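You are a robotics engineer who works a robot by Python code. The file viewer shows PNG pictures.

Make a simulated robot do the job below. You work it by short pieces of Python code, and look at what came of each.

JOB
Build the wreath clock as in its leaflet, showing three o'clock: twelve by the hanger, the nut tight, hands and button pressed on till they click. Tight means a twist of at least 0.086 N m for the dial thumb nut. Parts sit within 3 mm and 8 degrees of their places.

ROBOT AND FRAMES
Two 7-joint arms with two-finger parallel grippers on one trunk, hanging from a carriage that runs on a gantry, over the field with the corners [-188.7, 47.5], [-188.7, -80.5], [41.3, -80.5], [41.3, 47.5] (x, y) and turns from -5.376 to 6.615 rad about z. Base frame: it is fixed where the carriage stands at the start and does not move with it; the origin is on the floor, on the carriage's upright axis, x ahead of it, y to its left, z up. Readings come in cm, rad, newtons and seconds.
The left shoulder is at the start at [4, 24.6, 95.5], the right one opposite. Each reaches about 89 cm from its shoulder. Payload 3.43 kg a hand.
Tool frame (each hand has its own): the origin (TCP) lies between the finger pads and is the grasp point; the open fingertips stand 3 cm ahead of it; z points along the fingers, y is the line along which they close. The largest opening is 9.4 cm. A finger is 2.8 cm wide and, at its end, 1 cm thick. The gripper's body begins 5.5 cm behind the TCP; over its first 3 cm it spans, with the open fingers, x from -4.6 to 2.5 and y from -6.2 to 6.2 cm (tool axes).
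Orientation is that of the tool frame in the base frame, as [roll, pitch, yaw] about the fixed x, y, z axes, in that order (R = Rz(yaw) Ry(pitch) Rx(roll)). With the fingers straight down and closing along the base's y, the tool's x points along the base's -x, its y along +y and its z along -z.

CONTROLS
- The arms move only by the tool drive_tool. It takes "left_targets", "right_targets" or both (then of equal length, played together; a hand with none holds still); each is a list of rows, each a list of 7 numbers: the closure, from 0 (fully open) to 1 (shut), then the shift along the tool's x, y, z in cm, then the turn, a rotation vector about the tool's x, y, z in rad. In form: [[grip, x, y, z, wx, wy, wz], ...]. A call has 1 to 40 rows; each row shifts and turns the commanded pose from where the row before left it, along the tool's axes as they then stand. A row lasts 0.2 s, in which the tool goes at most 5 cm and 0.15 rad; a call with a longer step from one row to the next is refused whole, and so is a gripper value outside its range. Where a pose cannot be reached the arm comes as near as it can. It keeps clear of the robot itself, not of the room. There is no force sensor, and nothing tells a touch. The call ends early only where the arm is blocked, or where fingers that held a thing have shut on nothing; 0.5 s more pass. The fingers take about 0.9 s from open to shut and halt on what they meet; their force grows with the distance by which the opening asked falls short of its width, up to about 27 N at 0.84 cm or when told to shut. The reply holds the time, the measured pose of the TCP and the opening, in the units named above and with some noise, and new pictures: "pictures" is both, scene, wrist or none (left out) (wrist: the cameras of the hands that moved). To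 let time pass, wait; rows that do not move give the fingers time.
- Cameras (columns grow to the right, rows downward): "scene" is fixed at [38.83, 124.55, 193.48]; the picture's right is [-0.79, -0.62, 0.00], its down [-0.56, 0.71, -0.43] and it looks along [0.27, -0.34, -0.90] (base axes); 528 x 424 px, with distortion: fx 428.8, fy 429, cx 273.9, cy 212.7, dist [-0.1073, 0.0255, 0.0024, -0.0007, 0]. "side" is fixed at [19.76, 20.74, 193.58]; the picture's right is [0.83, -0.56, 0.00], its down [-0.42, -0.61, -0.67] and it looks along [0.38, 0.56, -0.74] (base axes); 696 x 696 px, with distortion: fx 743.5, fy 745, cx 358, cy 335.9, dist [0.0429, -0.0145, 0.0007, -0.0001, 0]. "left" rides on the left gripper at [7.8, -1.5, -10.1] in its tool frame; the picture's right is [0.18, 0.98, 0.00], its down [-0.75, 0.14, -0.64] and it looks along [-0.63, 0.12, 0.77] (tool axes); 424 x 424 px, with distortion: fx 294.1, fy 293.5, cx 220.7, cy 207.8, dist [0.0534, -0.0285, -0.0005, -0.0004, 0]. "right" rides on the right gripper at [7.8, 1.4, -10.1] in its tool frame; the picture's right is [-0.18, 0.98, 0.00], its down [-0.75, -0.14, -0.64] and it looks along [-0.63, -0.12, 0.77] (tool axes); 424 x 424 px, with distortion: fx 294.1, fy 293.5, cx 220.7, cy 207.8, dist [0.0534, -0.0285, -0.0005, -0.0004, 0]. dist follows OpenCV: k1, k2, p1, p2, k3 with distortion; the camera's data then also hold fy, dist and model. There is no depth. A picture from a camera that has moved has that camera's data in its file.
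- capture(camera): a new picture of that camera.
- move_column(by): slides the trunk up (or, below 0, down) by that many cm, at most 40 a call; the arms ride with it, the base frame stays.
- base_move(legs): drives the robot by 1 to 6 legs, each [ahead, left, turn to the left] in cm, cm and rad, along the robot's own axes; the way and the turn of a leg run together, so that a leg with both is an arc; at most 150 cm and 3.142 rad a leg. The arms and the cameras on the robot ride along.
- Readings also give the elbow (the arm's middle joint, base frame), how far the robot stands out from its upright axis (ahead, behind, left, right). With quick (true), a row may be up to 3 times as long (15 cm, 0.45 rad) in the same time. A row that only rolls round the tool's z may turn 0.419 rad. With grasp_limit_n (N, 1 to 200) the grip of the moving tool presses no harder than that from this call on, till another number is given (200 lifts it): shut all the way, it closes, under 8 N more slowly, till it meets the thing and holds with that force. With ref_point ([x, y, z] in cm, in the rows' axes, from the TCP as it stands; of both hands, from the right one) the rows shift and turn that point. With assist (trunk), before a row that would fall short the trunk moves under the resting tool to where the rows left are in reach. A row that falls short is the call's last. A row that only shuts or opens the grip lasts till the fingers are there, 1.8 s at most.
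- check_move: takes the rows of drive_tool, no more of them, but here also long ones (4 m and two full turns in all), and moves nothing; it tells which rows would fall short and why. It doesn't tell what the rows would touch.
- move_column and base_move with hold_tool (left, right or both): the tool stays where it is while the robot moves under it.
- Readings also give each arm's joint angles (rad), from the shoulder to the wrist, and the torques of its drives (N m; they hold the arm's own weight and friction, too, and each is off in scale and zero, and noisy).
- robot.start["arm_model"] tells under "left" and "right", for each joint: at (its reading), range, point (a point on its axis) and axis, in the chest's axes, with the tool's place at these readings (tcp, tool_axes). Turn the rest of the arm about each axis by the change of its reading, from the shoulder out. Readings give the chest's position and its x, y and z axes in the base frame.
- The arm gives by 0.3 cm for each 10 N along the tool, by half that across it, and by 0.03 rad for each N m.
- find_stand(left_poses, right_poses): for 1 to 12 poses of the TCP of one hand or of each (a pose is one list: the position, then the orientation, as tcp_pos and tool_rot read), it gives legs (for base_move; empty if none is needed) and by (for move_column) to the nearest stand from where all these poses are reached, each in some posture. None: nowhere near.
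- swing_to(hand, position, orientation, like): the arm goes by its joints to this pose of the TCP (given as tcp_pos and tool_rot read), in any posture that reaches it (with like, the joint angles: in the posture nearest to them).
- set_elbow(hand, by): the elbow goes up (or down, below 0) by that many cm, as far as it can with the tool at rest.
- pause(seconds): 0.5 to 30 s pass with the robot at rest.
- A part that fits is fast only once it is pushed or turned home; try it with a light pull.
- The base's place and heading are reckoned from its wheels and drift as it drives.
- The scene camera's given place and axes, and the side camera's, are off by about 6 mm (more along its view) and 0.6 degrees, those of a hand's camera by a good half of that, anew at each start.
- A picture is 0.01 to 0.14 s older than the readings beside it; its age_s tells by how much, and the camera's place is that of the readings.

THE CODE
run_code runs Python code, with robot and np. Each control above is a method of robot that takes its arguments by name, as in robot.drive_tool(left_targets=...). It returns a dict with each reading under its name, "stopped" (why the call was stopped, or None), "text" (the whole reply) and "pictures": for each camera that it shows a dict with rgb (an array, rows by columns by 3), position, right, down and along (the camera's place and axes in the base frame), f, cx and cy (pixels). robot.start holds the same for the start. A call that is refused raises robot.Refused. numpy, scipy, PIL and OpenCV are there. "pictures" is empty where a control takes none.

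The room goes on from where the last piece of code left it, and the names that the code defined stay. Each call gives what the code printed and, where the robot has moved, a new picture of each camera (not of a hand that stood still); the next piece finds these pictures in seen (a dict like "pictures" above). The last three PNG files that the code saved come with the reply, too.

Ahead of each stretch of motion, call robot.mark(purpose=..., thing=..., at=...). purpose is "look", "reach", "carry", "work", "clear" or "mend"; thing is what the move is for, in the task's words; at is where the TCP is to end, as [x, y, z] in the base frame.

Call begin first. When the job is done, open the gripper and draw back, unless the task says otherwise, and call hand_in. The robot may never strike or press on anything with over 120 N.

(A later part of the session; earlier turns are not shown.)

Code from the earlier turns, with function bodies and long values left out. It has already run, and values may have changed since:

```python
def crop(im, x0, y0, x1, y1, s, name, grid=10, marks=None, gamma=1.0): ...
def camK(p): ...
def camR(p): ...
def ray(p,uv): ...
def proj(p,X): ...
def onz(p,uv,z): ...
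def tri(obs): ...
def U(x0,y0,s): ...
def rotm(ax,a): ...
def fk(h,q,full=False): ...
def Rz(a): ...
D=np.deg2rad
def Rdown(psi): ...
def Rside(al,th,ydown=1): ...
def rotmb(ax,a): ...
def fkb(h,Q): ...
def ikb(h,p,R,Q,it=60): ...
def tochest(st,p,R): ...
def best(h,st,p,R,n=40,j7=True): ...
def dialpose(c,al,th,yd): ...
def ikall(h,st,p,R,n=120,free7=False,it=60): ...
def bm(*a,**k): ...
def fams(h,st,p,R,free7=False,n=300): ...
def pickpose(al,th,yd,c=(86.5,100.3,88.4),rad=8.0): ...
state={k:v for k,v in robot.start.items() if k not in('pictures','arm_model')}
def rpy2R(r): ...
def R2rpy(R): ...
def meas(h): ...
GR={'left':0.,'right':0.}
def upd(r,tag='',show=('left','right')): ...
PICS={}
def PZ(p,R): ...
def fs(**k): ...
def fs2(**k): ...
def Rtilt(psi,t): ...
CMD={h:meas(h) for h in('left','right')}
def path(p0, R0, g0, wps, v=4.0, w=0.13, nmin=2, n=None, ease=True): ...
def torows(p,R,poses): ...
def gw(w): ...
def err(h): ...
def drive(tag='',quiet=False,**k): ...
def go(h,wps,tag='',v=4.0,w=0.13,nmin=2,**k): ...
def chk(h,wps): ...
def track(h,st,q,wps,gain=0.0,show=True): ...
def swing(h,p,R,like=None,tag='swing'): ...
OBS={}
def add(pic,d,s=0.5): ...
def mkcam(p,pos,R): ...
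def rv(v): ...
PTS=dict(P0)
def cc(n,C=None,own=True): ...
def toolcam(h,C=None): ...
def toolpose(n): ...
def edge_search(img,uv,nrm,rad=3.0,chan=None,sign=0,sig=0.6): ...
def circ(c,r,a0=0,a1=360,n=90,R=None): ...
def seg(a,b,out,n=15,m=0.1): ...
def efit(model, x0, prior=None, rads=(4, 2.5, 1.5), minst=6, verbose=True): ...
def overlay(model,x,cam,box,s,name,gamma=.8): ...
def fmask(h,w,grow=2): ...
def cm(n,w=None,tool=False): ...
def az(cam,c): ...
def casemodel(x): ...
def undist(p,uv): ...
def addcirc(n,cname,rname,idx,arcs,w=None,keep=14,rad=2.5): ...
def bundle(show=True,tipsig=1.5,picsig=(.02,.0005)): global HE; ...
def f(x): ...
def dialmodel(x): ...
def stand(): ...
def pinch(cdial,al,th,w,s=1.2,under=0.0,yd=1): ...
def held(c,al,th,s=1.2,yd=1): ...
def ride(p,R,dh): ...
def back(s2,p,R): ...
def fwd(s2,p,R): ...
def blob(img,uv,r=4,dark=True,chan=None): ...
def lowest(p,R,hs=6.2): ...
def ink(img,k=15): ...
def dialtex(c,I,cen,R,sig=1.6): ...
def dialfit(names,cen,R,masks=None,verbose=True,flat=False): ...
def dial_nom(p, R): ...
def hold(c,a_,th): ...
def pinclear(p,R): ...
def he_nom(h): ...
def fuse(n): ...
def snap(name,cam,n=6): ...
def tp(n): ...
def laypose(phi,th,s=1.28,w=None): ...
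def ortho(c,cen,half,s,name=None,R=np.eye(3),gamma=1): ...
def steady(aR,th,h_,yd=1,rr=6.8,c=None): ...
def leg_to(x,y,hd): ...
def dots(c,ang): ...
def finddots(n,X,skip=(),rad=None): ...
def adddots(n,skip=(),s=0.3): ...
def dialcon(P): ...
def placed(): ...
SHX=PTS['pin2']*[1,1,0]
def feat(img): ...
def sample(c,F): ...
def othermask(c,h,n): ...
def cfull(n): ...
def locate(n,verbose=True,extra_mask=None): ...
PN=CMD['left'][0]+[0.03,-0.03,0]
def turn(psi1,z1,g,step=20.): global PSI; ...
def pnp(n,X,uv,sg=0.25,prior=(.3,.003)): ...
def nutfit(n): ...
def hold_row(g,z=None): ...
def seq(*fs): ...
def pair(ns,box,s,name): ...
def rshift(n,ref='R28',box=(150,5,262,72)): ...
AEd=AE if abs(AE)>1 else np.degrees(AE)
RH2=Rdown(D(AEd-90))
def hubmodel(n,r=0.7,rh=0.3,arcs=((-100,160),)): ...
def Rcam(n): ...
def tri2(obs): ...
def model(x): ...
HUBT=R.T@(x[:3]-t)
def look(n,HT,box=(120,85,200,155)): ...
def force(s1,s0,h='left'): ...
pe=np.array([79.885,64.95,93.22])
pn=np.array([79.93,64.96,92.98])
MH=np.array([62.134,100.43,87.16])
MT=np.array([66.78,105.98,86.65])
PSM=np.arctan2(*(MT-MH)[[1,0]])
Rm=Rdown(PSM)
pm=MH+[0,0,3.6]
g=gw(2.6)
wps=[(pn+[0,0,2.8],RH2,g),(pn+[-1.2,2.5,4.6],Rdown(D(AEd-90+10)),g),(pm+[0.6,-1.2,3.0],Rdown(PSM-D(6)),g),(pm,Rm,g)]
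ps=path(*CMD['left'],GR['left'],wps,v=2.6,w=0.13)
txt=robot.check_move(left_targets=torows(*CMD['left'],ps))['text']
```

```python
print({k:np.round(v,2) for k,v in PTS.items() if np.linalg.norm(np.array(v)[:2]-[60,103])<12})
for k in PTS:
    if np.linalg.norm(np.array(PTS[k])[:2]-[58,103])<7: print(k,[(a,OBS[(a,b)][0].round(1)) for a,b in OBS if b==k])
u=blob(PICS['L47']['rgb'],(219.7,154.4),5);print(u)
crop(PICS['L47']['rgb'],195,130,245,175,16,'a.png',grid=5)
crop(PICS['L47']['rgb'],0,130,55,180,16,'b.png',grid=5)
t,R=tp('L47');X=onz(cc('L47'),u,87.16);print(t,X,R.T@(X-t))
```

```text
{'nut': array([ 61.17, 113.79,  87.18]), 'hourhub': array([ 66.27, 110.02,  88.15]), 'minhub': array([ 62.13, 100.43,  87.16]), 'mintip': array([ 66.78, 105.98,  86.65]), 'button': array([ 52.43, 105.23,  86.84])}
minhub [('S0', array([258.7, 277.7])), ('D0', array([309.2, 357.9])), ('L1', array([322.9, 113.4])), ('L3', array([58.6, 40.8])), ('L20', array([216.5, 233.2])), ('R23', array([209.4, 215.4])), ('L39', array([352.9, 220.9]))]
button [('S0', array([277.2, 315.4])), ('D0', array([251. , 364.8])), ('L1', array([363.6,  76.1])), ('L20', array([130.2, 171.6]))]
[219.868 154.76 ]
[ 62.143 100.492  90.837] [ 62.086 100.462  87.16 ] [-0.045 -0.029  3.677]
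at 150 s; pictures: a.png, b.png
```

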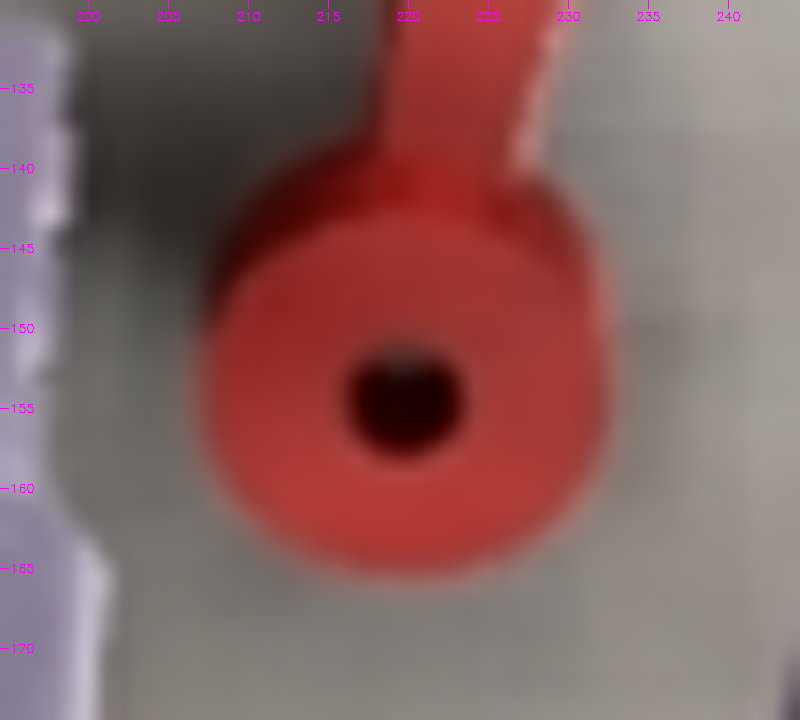

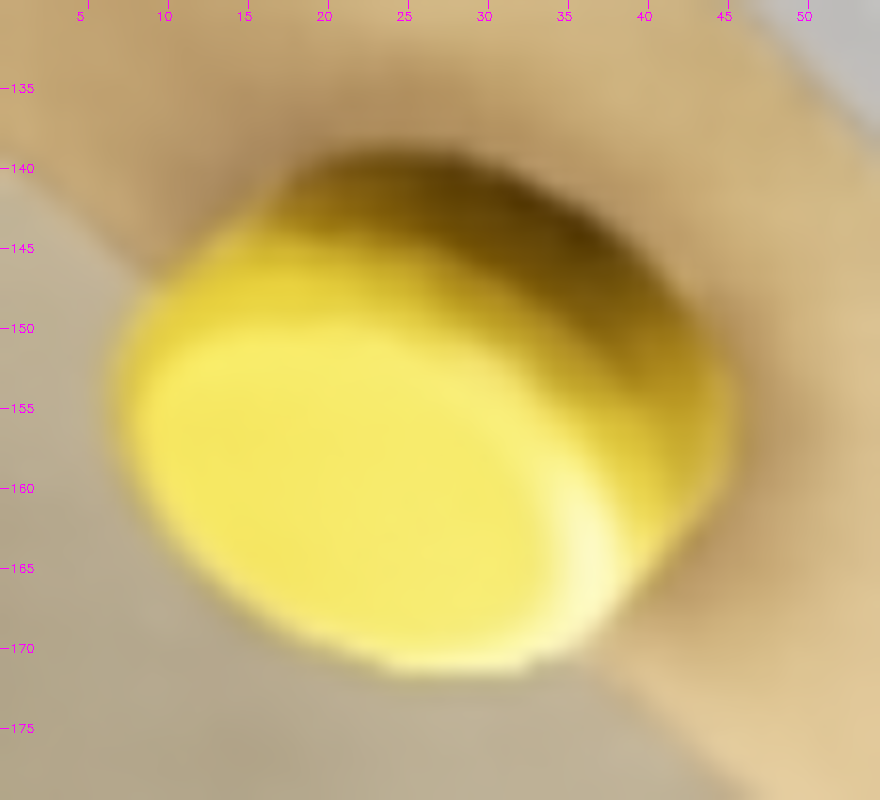

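```python
add('L47',{'minhub':(219.8,154.2)},0.3);add('L47',{'button':(22.0,160.8)},1.0)
bundle(show=['minhub','mintip','button','hourhub'])
t,R=tp('L47');cL=cc('L47');cL['rgb']=PICS['L47']['rgb'];cL.pop('mask',None)
vm=R.T@(PTS['minhub']-t);print('hub in tool',vm)
red=[.8,-.4,-.4]
def model(x): return [(cL,circ(x[:3],x[3],50+80,50+280,60),{'chan':red}),(cL,circ(x[:3],x[3],50-10,50+60,20),{'minst':3}),(cL,circ(x[:3],x[4],0,360,30),{'chan':red}),(cL,circ(x[:3]-[0,0,x[5]],x[3],50+28,50+70,12),{'chan':red,'minst':3}),(cL,circ(x[:3]-[0,0,x[5]],x[3],50-70,50-30,12),{'chan':red})]
x=efit(model,np.r_[PTS['minhub'],.7,.2,.5],prior=[1,1,.01,.1,.1,.3],rads=(2,1.5));print(R.T@(x[:3]-t))
a_,b_=onz(cL,(231.6,47),86.8),onz(cL,(251,52),86.8);m_=(a_+b_)/2-x[:3];print(np.degrees(np.arctan2(m_[1],m_[0])),R.T@m_)
```

```text
cost 275.57292501475246 1753
scene [-0.805 -0.031 -0.05   0.008  0.012 -0.002] +- [0.37  0.417 0.163 0.003 0.003 0.002]
side [ 0.002  0.2    0.032 -0.006 -0.005 -0.005] +- [0.264 0.273 0.154 0.002 0.002 0.001]
left [-0.035  0.108 -0.248 -0.001  0.004 -0.006] +- [0.02  0.024 0.037 0.001 0.001 0.001]
right [-0.33   0.347  1.031 -0.005 -0.001 -0.004] +- [0.039 0.041 0.055 0.002 0.002 0.002]
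e0 [ 0.131 -0.054 -0.001] +- [0.284 0.383 0.011]
e1 [-0.042  0.049 -0.001] +- [0.153 0.18  0.002]
{'L0': 0.0, 'L1': 0.4, 'L10': 0.8, 'L11': 1.4, 'L12': 0.7, 'L13': 0.9, 'L16': 0.8, 'L18': 1.7, 'L2': 1.4, 'L20': 0.7, 'L21': 0.4, 'L24': 0.4, 'L3': 0.4, 'L39': 1.5, 'L4': 0.8, 'L47': 0.6, 'L6': 0.3, 'L6b': 0.5, 'L9': 0.9, 'R23': 0.8, 'R24': 0.7}
left tips [[0.3, 0.1], [0.3, 0.9], [-0.2, 0.5], [-0.5, 1.4], [-0.0, -0.4], [-0.6, -0.3], [0.4, -0.4], [-0.7, -0.8], [-0.6, -1.2], [0.2, 0.1], [-0.1, -0.4], [0.0, -1.6]]
right tips [[-0.3, -0.7], [0.7, 0.7], [-0.2, -0.4], [-0.2, 1.1]]
hourhub [ 66.262 110.028  88.155] [0.04 0.03 0.06] {'D0': [-0.3, 0.1], 'L1': [-0.0, 0.0], 'L20': [-0.5, 0.6], 'L3': [0.0, 0.1], 'L39': [-0.0, -0.0], 'R23': [0.1, 0.1], 'S0': [0.2, 0.6]}
minhub [ 62.131 100.446  87.167] [0.03 0.04 0.06] {'D0': [-0.1, 0.1], 'L1': [0.2, 0.3], 'L20': [0.1, -0.0], 'L3': [0.1, -0.1], 'L39': [0.0, -0.0], 'L47': [0.0, 0.1], 'R23': [-0.3, 0.3], 'S0': [-0.0, -0.1]}
mintip [ 66.777 105.994  86.651] [0.05 0.05 0.09] {'D0': [0.4, -0.2], 'L1': [0.4, 0.0], 'L3': [0.1, -0.5], 'L39': [0.1, 0.0], 'S0': [-0.6, -0.2]}
button [ 52.408 105.233  86.923] [0.06 0.06 0.09] {'D0': [-0.0, 0.0], 'L1': [0.2, 0.2], 'L20': [-0.6, 0.5], 'L47': [0.2, -0.8], 'S0': [-0.1, 0.2]}
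hub in tool [-0.012 -0.037  3.667]
fit [ 62.127 100.432  87.167   0.695   0.179   0.525] sd [0.005 0.008 0.013 0.003 0.005 0.021] [(60, 0.01, 0.08), (20, -0.0, 0.1), (30, -0.01, 0.15), (11, 0.05, 0.05), (12, -0.1, 0.1)]
[-0.026 -0.031  3.667]
50.02883518370868 [ 5.044 -0.02   0.346]
at 150 s; pictures: none, as the robot has not moved
```

```python
pg=CMD['left'][0]+Rm@np.array([-0.03,-0.035,1.08])
robot.mark(purpose='reach',thing='minute hand',at=[float(x) for x in pg])
ps=path(*CMD['left'],GR['left'],[(pg,Rm,gw(2.1))],v=0.6,nmin=2)
ps+= [(pg,Rm,1.0)]
r=drive('grip minute',left=ps)
snap('L48','left',6)
crop(PICS['L48']['rgb'],160,10,300,200,5,'b.png',grid=10)
crop(PICS['L48']['rgb'],200,140,245,185,20,'a.png',grid=5,gamma=0.7)
print(force(PICS['L48']['state'],PICS['L47']['state']))
```

```text
grip minute t 151.2 stopped: None
   left [62.12, 100.57, 89.82] [3.141, 0.004, 0.87] w 1.29 q [0.522, 2.094, -0.962, 1.778, -1.115, 0.367, -0.387] tau [4.08, 17.55, 9.71, -2.2, -0.27, -0.3, -0.12]
   err left [0.032 0.141 0.14 ] [-0.003  0.002 -0.004]
[-0.211 -0.208 -0.302]
at 151 s; pictures: scene, left, side, b.png, a.png
```

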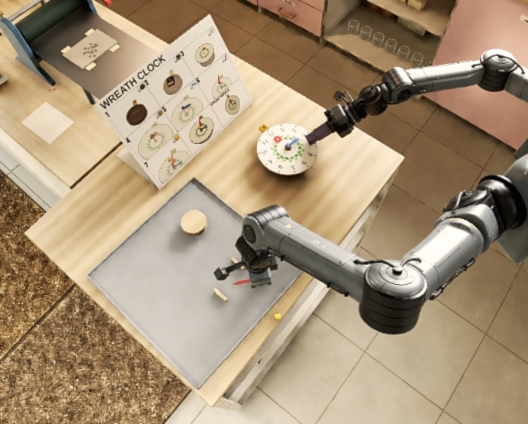

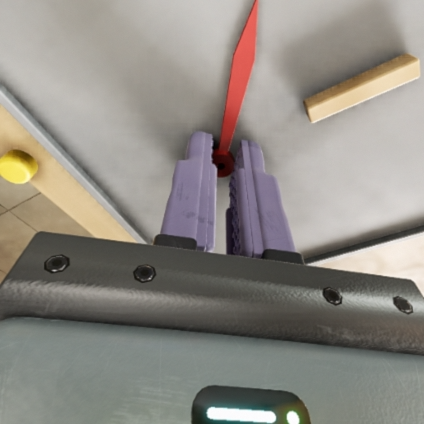

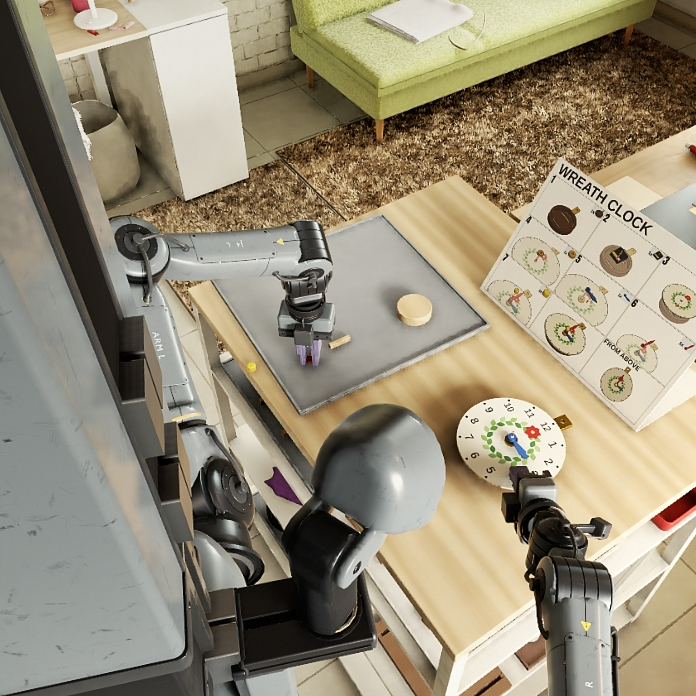

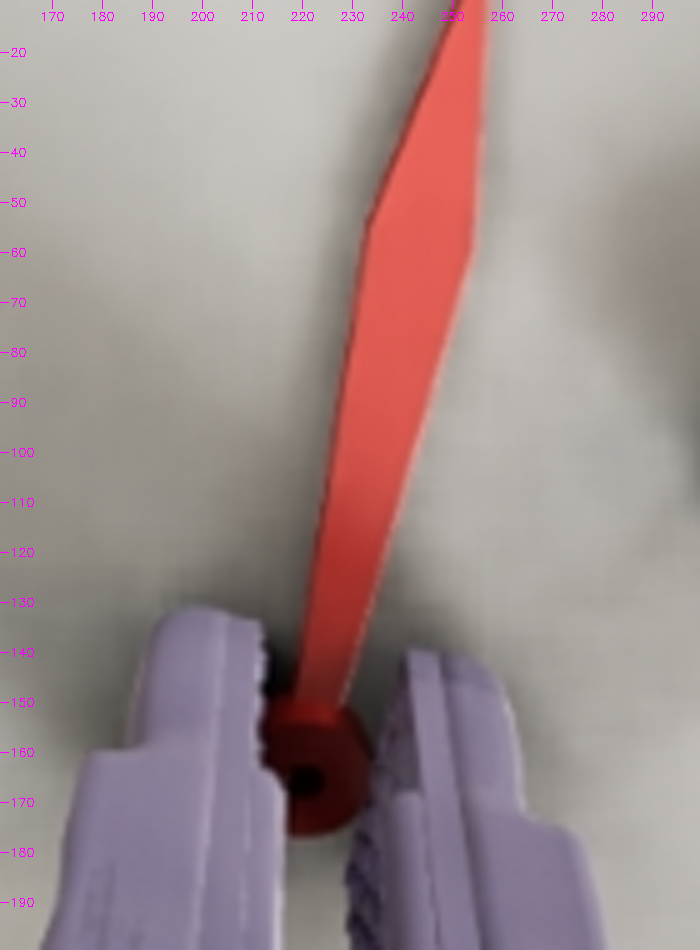

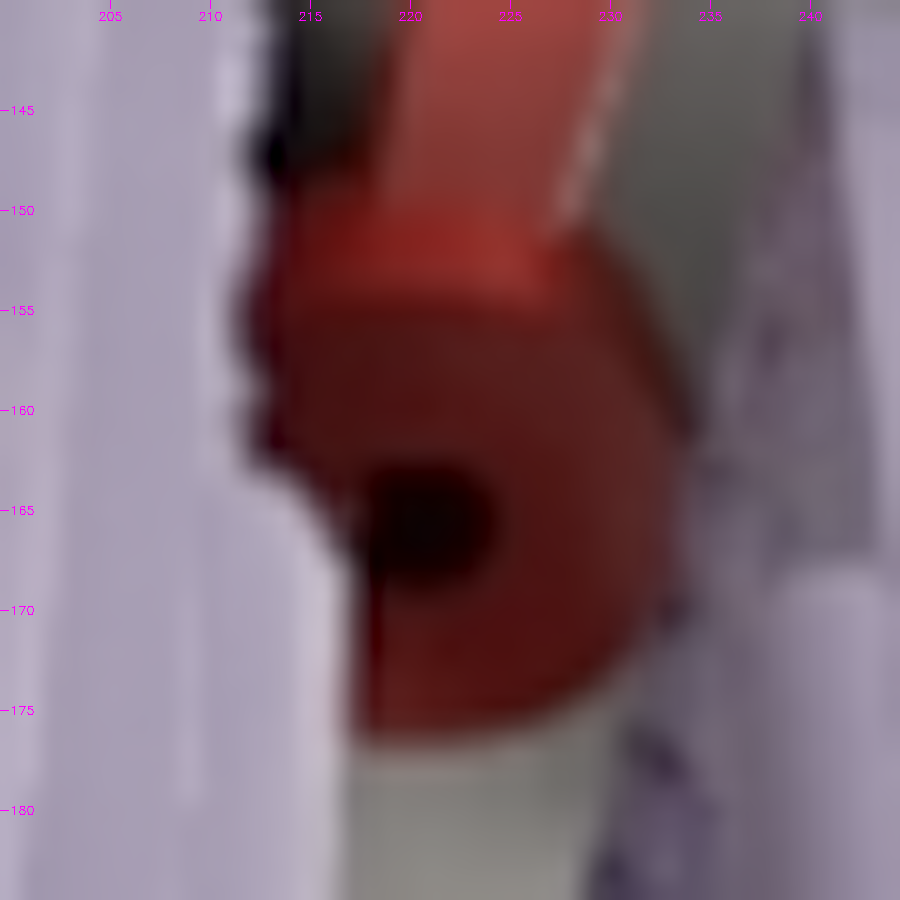

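```python
RM2=Rdown(D(AEd))
p0=CMD['left'][0]
pa=np.array([PN[0],PN[1],95.4])
robot.mark(purpose='carry',thing='minute hand',at=[float(x) for x in pa])
wps=[(p0+[0,0,2.2],Rm,1.0),(p0+[1.5,-3,5.2],Rdown(PSM-D(5)),1.0),(pa+[-1.3,2.6,1.2],Rdown(D(AEd+4)),1.0),(pa,RM2,1.0)]
ps=path(*CMD['left'],GR['left'],wps,v=3.3,w=0.125)
txt=robot.check_move(left_targets=torows(*CMD['left'],ps))['text'];print(len(ps),txt)
for q in ps[:4]+ps[-4:]: print(q[0].round(2),np.degrees(np.arctan2(q[1][1,0],q[1][0,0])).round(1))
if 'every row' in txt:
    r=drive('carry minute',left=ps)
    MUBT=np.array([-0.03,0,2.6])
    t,R,c=look(49,MUBT,box=(110,90,190,165))
```

```text
14 every row is in reach
[ 62.09 100.43  90.66] 50.1
[62.33 99.95 93.09] 48.5
[63.79 97.03 94.94] 44.3
[65.2  94.2  95.34] 38.8
[76.79 71.01 96.58] 0.8
[78.38 67.83 96.6 ] -4.7
[79.51 65.56 95.83] -8.2
[79.88 64.82 95.4 ] -9.4
carry minute t 154.4 stopped: None
   left [80.02, 64.76, 95.31] [-3.136, 0.003, -0.169] w 1.29 q [-0.761, 2.447, 0.468, 1.574, -1.066, 0.59, -0.661] tau [19.84, 7.09, 7.82, -3.77, -0.28, -0.43, -0.09]
   err left [ 0.14  -0.063 -0.09 ] [ 0.006  0.002 -0.005]
L49 pnp [-0.13   0.006  0.042 -0.001 -0.001  0.003] res [-0.1 -0.   0.1  0.1  0.1 -0.   0.1  0.  -0.  -0.  -0.1 -0. ] tool [79.846 64.712 95.355] z [-0.003  0.004 -1.   ] psi -9.53
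dots [2, 3, 7, 8, 9, 10] hub top [79.809 64.727 92.755] off axis [-0.069 -0.058] rshift [-0.081  0.139]
at 154 s; pictures: scene, left, side, a.png, c.png
```

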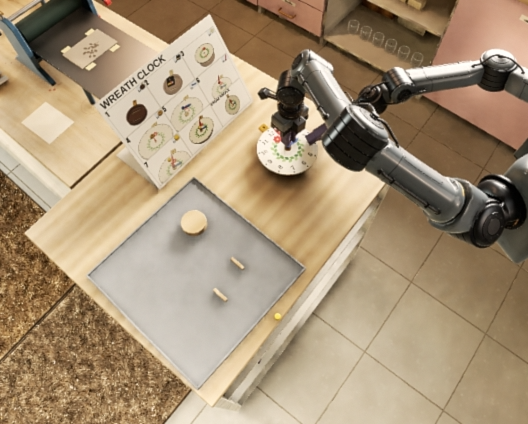

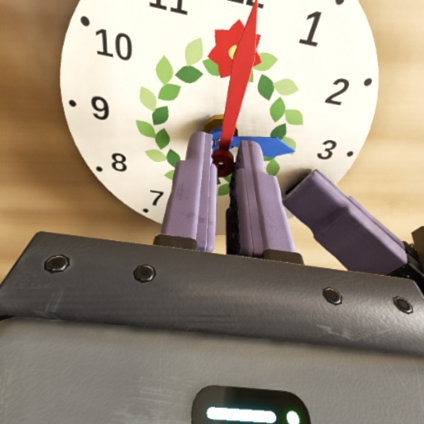

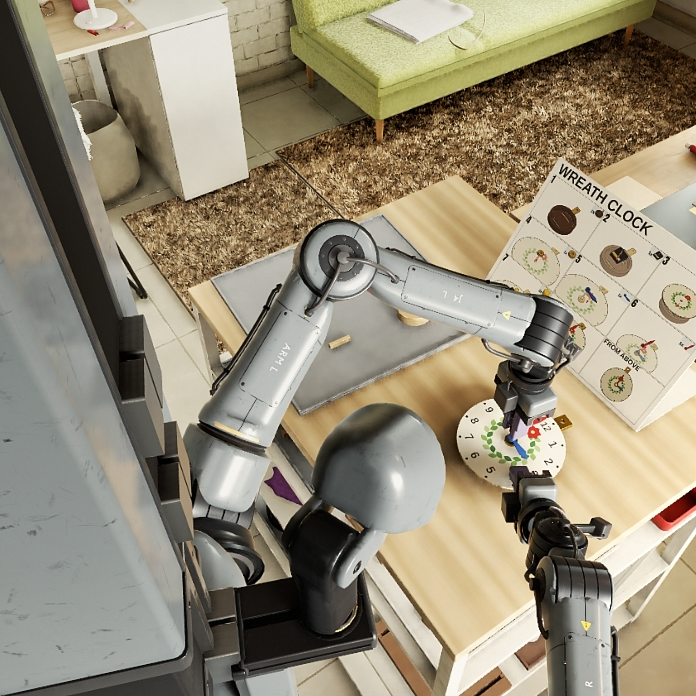

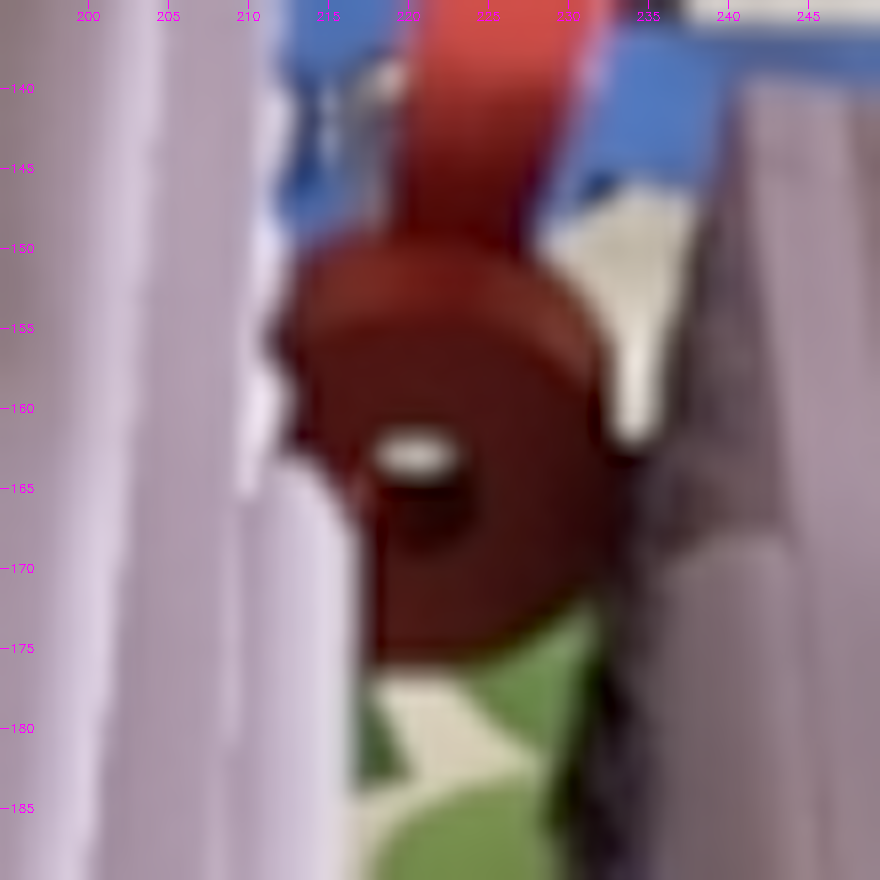

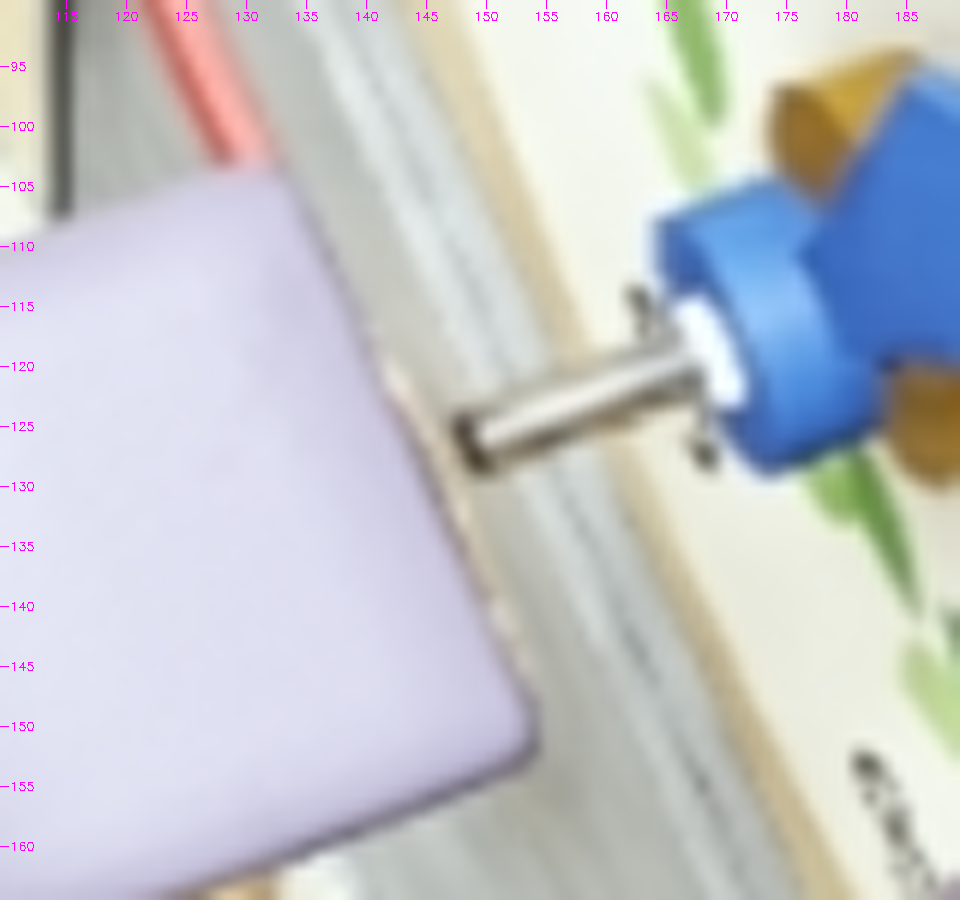

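```python
cL=dict(c);cL['rgb']=PICS['L49']['rgb'];cL.pop('mask',None);cR=Rcam('R49')
X0=t+R@MUBT
lum=[1/3]*3
def model(x): return [(cL,circ(x[:3],x[3],-9-50,-9+35,30),{'minst':2}),(cL,circ(x[:3],x[3],-9+178,-9+235,20),{'chan':red,'minst':2}),(cL,circ(x[:3],x[4],0,360,30),{'chan':red,'minst':1.5})]
x=efit(model,np.r_[X0,.695,.18],prior=[1,1,.002,.02,.05],rads=(2,1.5));print('hub',x[:3],R.T@(x[:3]-t))
u=blob(cL['rgb'],(220.5,163),4,dark=False);Xm=onz(cL,u,X0[2]-.25);print('through hole',u,Xm,R.T@(Xm-t))
ex=R[:,0];ey=R[:,1]
P=[]
for s_ in np.arange(1.5,7.3,.3):
    w_=np.interp(s_,[0.7,5.04,7.2],[.23,.53,0])
    for dz in(.35,.5): P.append(x[:3]+ex*s_+ey*w_+R[:,2]*dz)
    P.append(x[:3]+ex*s_-ey*w_+R[:,2]*.35)
for s_ in(-1.4,1.4):
    for zz in np.arange(1,3.01,.25): P.append(t+R@[s_,1.65,zz]);P.append(t+R@[s_,.65,zz])
crop(PICS['R49']['rgb'],70,0,190,170,6,'c.png',grid=10,marks=proj(cR,P))
crop(PICS['R49']['rgb'],100,60,160,120,14,'b.png',grid=5,marks=proj(cR,P))
mk=np.r_[proj(cL,circ(x[:3],x[3],n=40)[0]),proj(cL,circ(x[:3],x[4],n=20)[0]),proj(cL,circ(SHX+[0,0,90.455],.69,n=40)[0]),proj(cL,circ(SHX+[0,0,90.58],.3,n=20)[0]),proj(cL,[SHX+[0,0,z]-ey*.17 for z in np.arange(90.6,91.8,.1)])]
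crop(PICS['L49']['rgb'],195,120,250,185,16,'a.png',grid=5,gamma=0.6,marks=mk)
```

```text
fit [79.796 64.74  92.755  0.671  0.225] sd [0.005 0.007 0.003 0.006 0.006] [(25, 0.07, 0.21), (20, -0.01, 0.33), (26, 0.01, 0.15)]
hub [79.796 64.74  92.755] [-0.045 -0.011  2.6  ]
through hole [220.436 162.903] [79.792 64.726 92.505] [-0.045  0.005  2.85 ]
at 154 s; pictures: c.png, b.png, a.png
```

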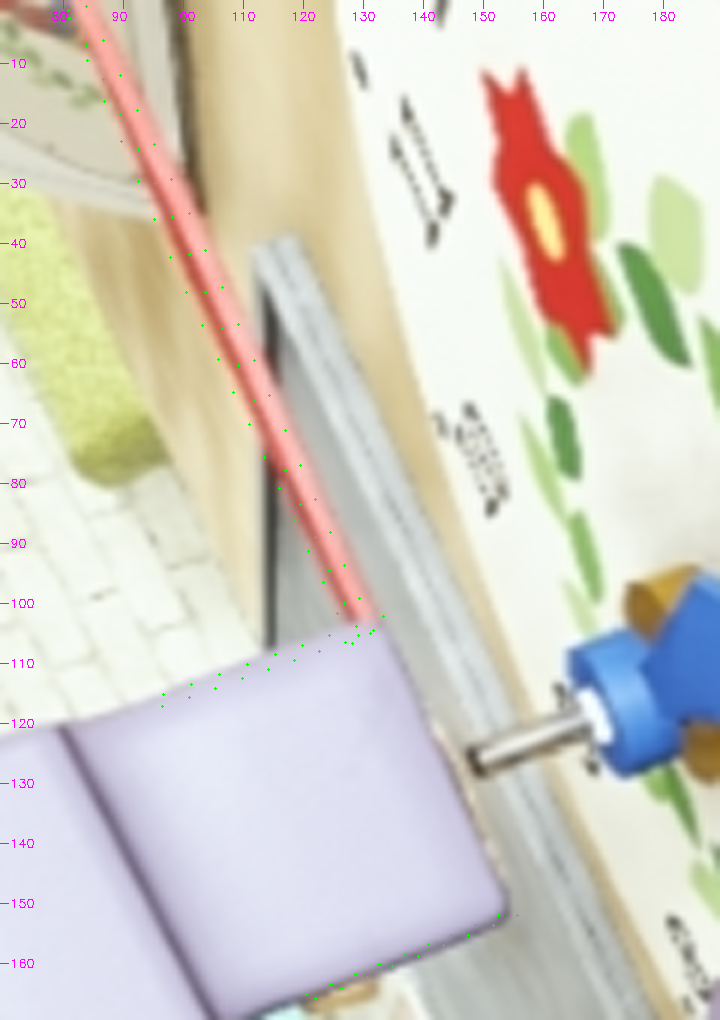

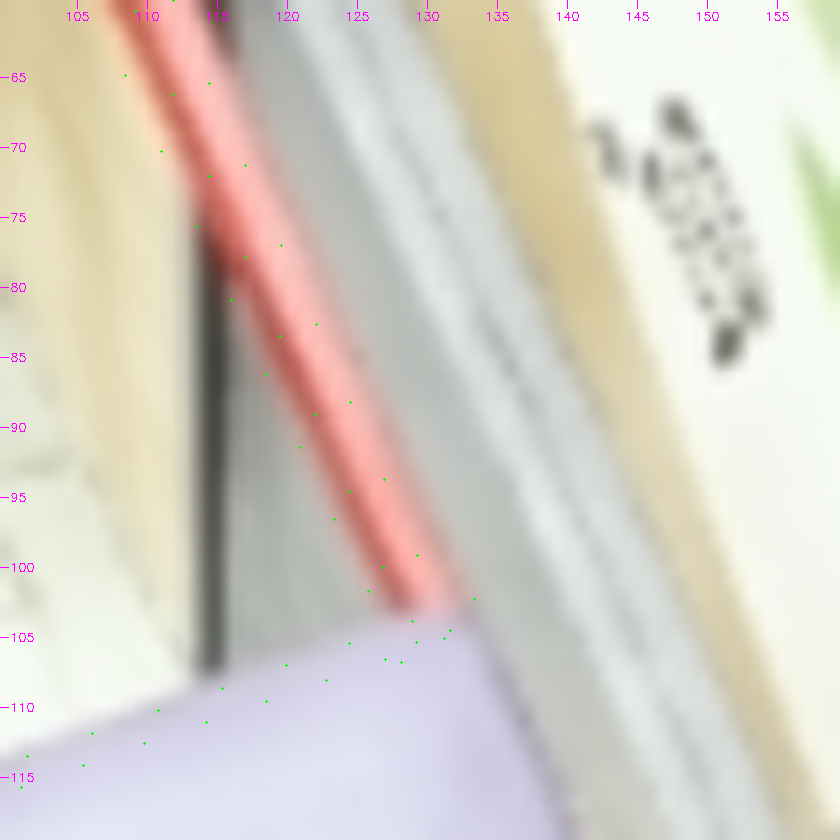

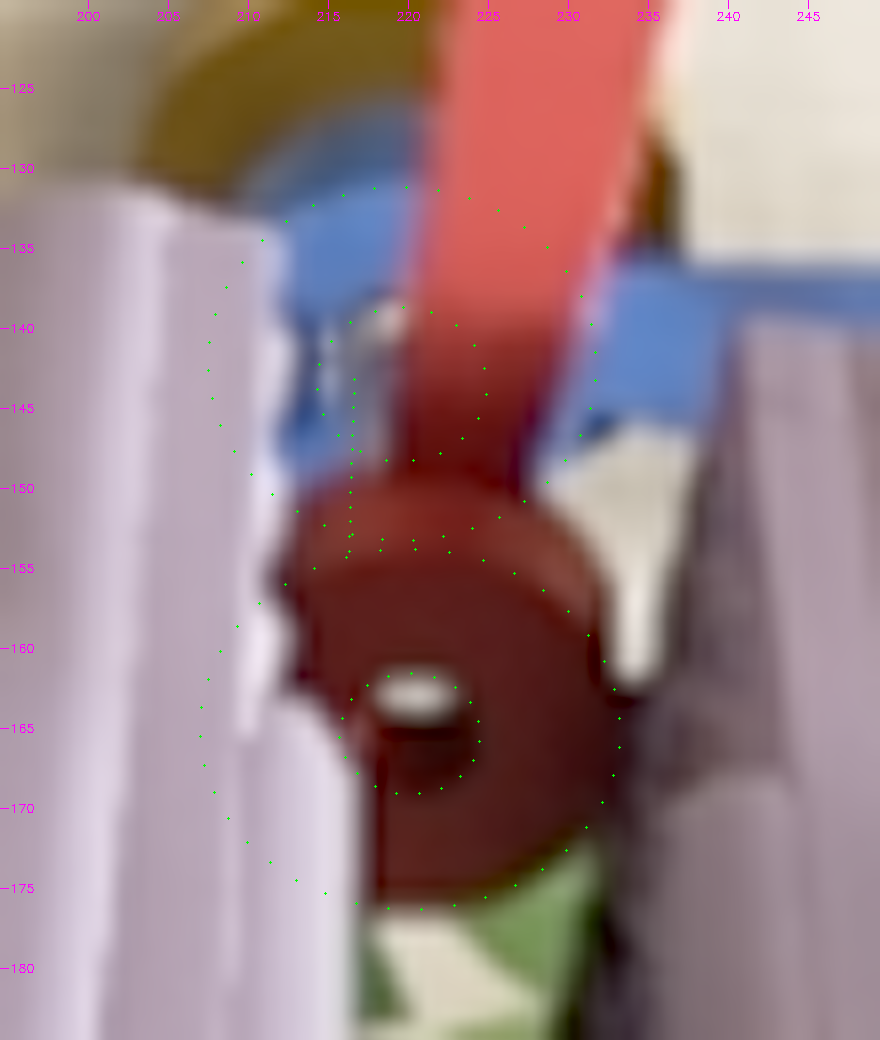

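```python
MUBT=np.array([-0.05,0,2.62])
pb=CMD['left'][0]+[0.075,0.05,-0.33]
robot.mark(purpose='carry',thing='minute hand',at=[float(v) for v in pb])
go('left',[(pb,RM2,1.0)],'lower minute',v=0.3)
t,R,c=look(50,MUBT,box=(110,90,190,165))
```

```text
lower minute t 155.0 stopped: None
   left [79.93, 64.83, 95.03] [-3.136, 0.003, -0.168] w 1.29 q [-0.764, 2.443, 0.468, 1.576, -1.061, 0.585, -0.66] tau [19.04, 6.96, 7.93, -3.45, -0.26, -0.37, -0.04]
   err left [-0.025 -0.043 -0.04 ] [ 0.006  0.002 -0.004]
L50 pnp [-0.035 -0.107  0.066 -0.002  0.     0.004] res [-0.1 -0.   0.1  0.2  0.1  0.   0.2  0.  -0.  -0.1 -0.1 -0.1] tool [79.841 64.763 95.14 ] z [-0.002  0.003 -1.   ] psi -9.44
dots [2, 3, 7, 8, 9, 10] hub top [79.785 64.78  92.521] off axis [-0.093 -0.006] rshift [-0.055  0.187]
at 155 s; pictures: scene, side, a.png, c.png
```

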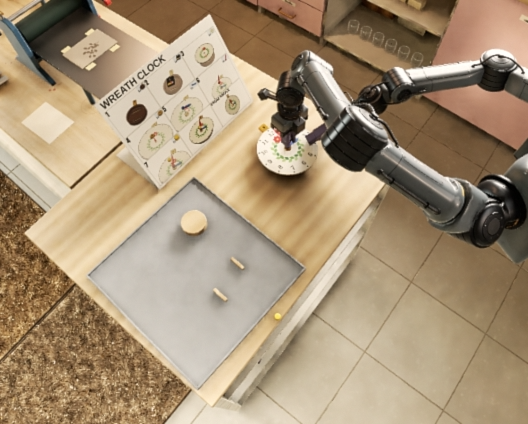

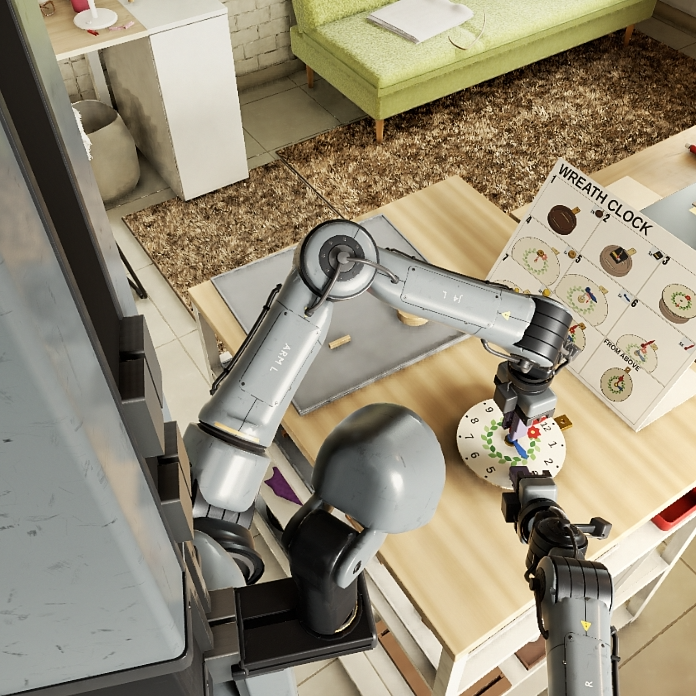

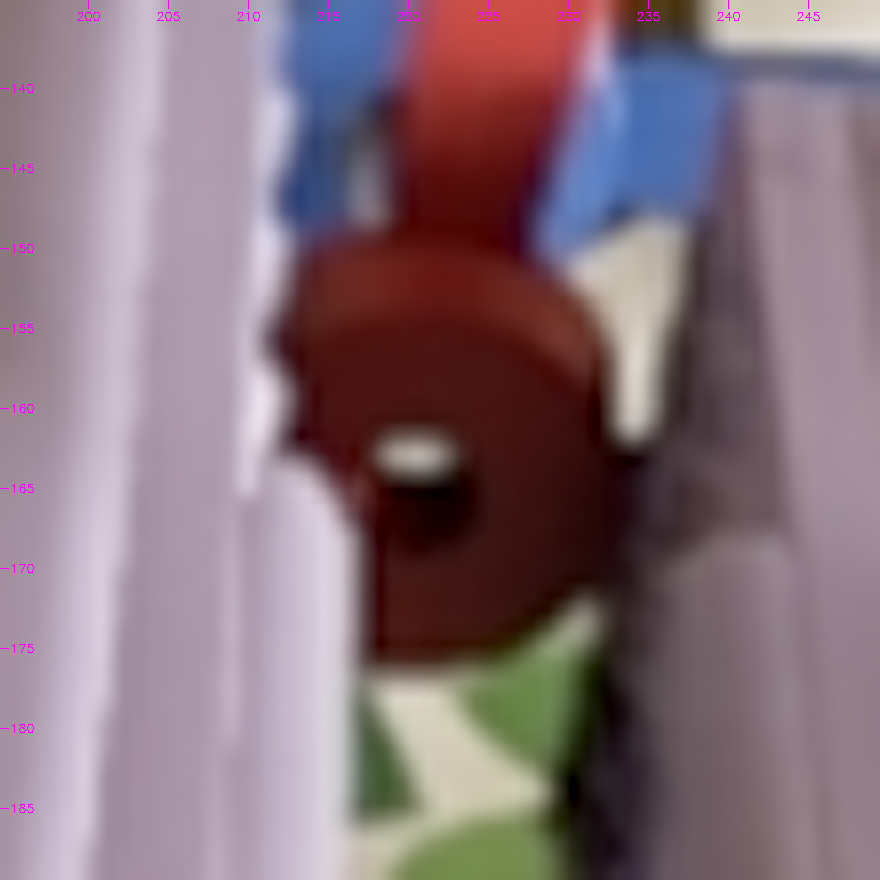

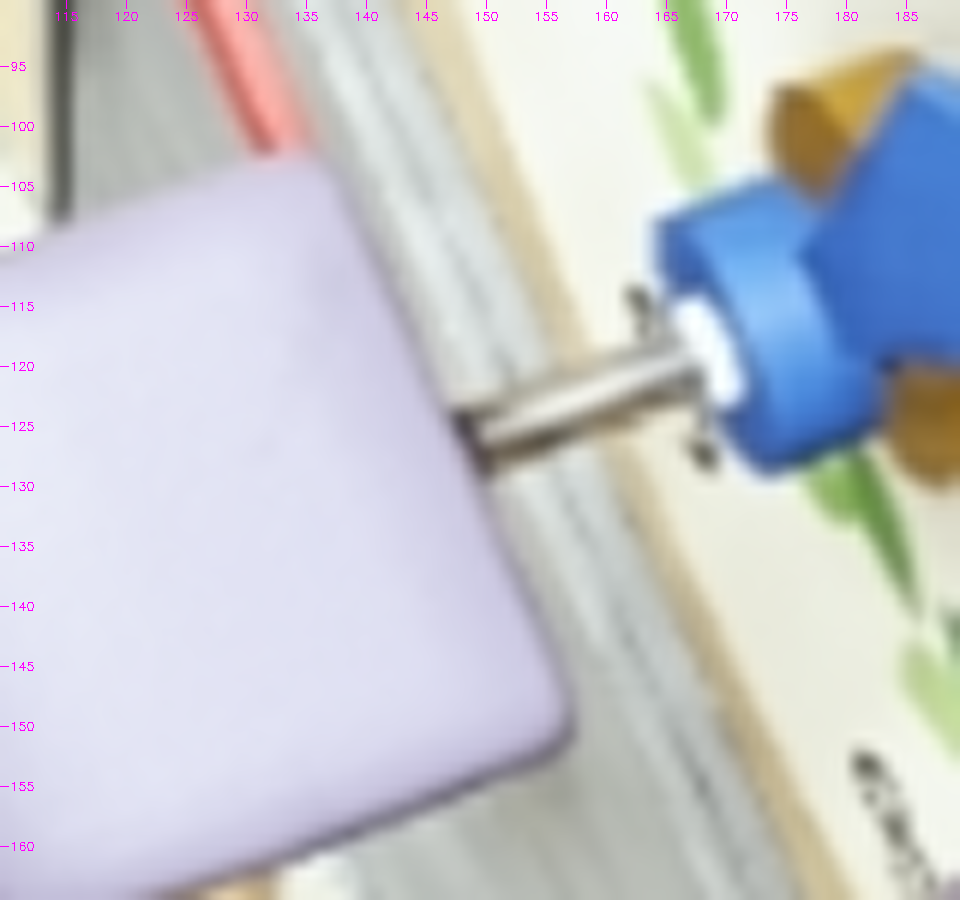

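```python
pb=CMD['left'][0]+[0.08,0.0,-0.12]
robot.mark(purpose='carry',thing='minute hand',at=[float(v) for v in pb])
go('left',[(pb,RM2,1.0)],'align minute',v=0.3)
t,R,c=look(51,MUBT,box=(110,90,190,165))
```

```text
align minute t 155.6 stopped: None
   left [80.06, 64.91, 95.02] [-3.136, 0.003, -0.168] w 1.29 q [-0.768, 2.443, 0.466, 1.571, -1.058, 0.585, -0.661] tau [18.4, 7.84, 7.57, -4.24, -0.4, -0.51, -0.15]
   err left [0.025 0.037 0.07 ] [ 0.006  0.002 -0.004]
L51 pnp [-0.184 -0.129 -0.022 -0.001  0.001  0.003] res [-0.1 -0.1  0.1  0.1  0.   0.  -0.  -0.1] tool [79.914 64.77  95.002] z [-0.003  0.004 -1.   ] psi -9.46
dots [2, 3, 7, 8] hub top [79.856 64.788 92.382] off axis [-0.021  0.003] rshift [-0.072  0.184]
at 156 s; pictures: scene, side, a.png, c.png
```

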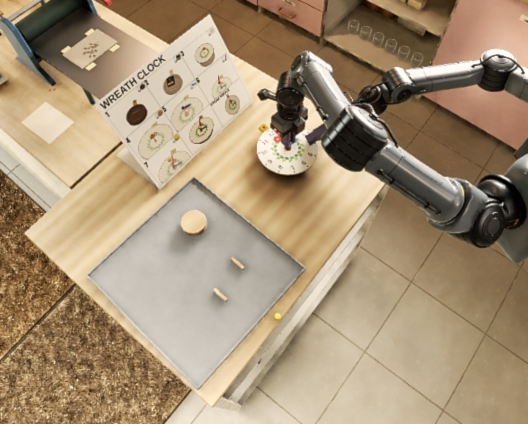

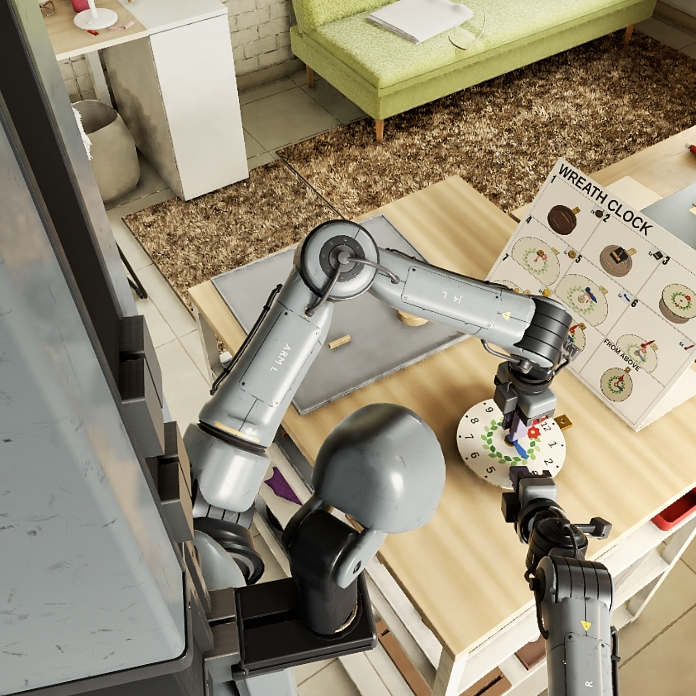

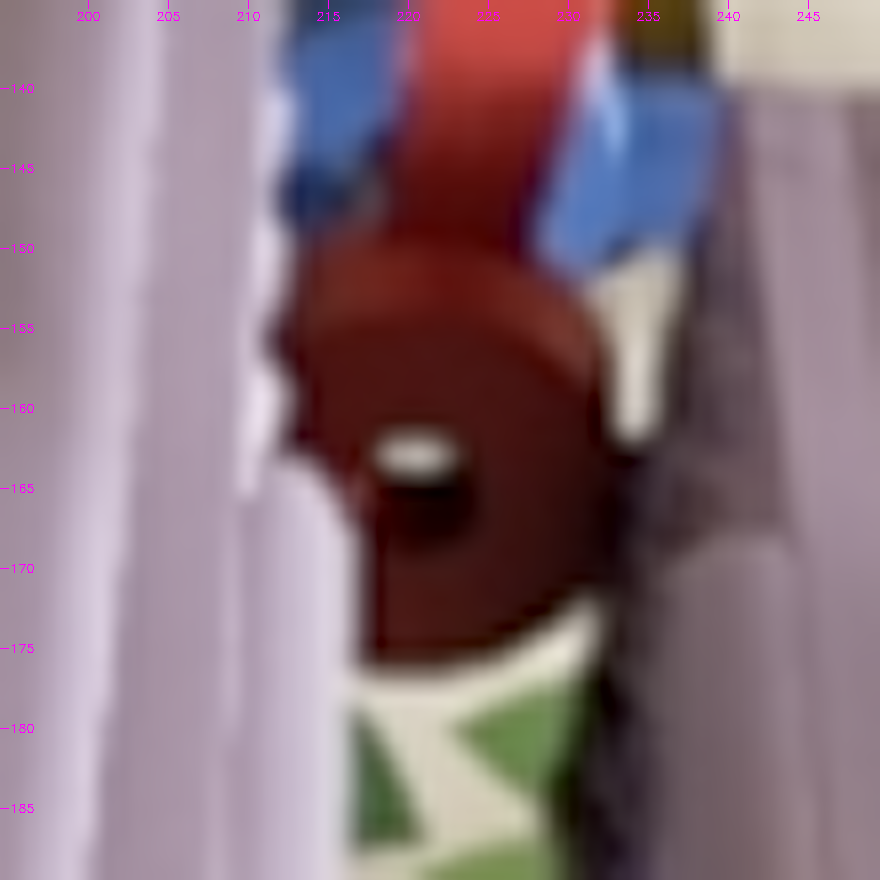

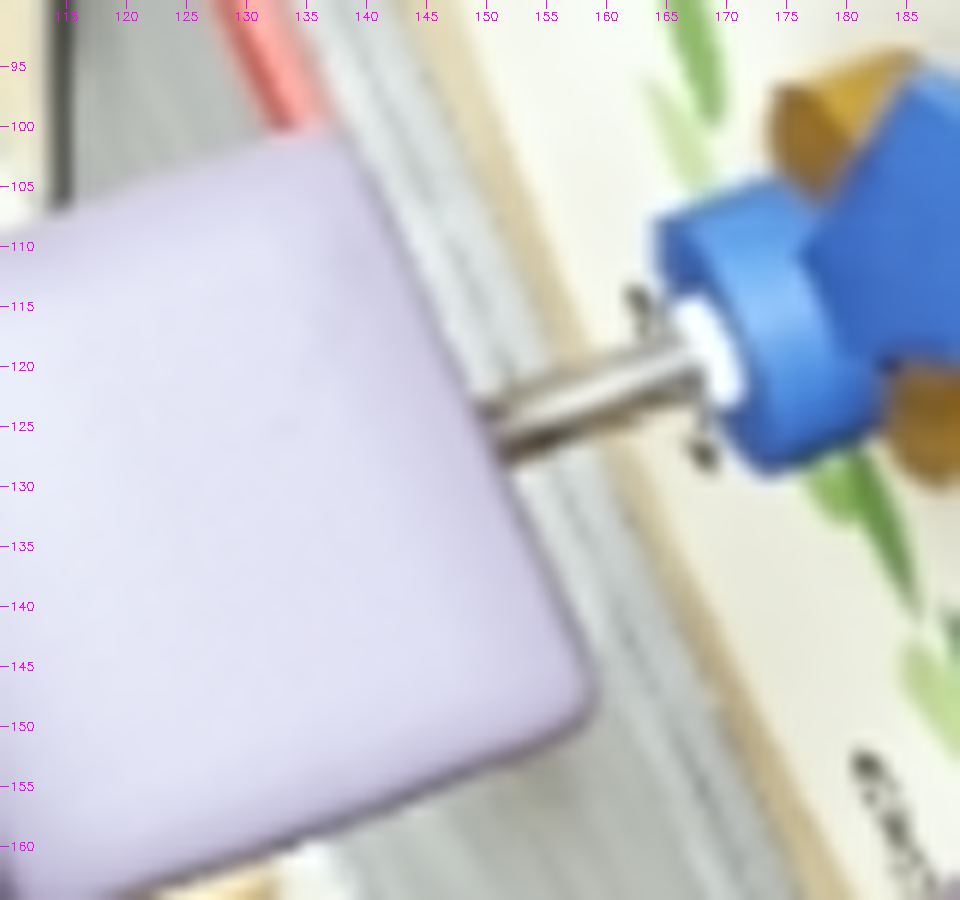

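```python
pb=CMD['left'][0].copy()
robot.mark(purpose='work',thing='minute hand',at=[float(v) for v in pb+[0,0,-1.3]])
go('left',[(pb+[0,0,-0.6],RM2,1.0)],'enter minute',v=0.2)
t,R,c=look(52,MUBT,box=(125,85,205,160))
print(force(PICS['L52']['state'],PICS['L51']['state']))
if t[2]<94.55:
    go('left',[(pb+[-0.03,0,-1.3],RM2,1.0)],'press minute',v=0.22)
    t,R,c=look(53,MUBT,box=(125,85,205,160))
    print(force(PICS['L53']['state'],PICS['L51']['state']))
print(CMD['left'][0])
```

```text
enter minute t 156.7 stopped: None
   left [80.08, 64.92, 94.41] [-3.138, 0.003, -0.168] w 1.29 q [-0.777, 2.44, 0.466, 1.574, -1.049, 0.574, -0.656] tau [18.98, 6.73, 7.21, -3.89, -0.5, -0.6, -0.05]
   err left [0.045 0.047 0.06 ] [ 0.004  0.002 -0.004]
L52 pnp [-0.134 -0.124  0.029 -0.003  0.001  0.003] res [-0.1 -0.  -0.   0.1  0.1  0.1  0.2  0.  -0.  -0.1 -0.  -0. ] tool [79.953 64.826 94.392] z [-0.003  0.001 -1.   ] psi -9.43
dots [1, 2, 3, 8, 9, 10] hub top [79.897 64.836 91.772] off axis [0.019 0.051] rshift [-0.036  0.163]
[-0.25   0.712  0.149]
press minute t 157.7 stopped: None
   left [80.12, 64.79, 93.79] [-3.136, 0.005, -0.168] w 1.29 q [-0.789, 2.44, 0.466, 1.574, -1.04, 0.567, -0.651] tau [17.18, 7.34, 6.49, -4.14, -0.32, -0.7, -0.15]
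   err left [ 0.115 -0.083  0.14 ] [ 0.006  0.004 -0.004]
L53 pnp [-0.104 -0.012  0.062 -0.003 -0.001  0.004] res [-0.1 -0.  -0.   0.1  0.1  0.1  0.1 -0.1  0.1  0.  -0.  -0.1 -0.1 -0. ] tool [79.953 64.803 93.859] z [-0.004  0.001 -1.   ] psi -9.41
dots [1, 2, 3, 7, 8, 9, 10] hub top [79.894 64.814 91.239] off axis [0.017 0.028] rshift [0.076 0.144]
[ 1.064  0.522 -3.207]
[80.005 64.873 93.65 ]
at 158 s; pictures: scene, left, side, a.png, c.png
```

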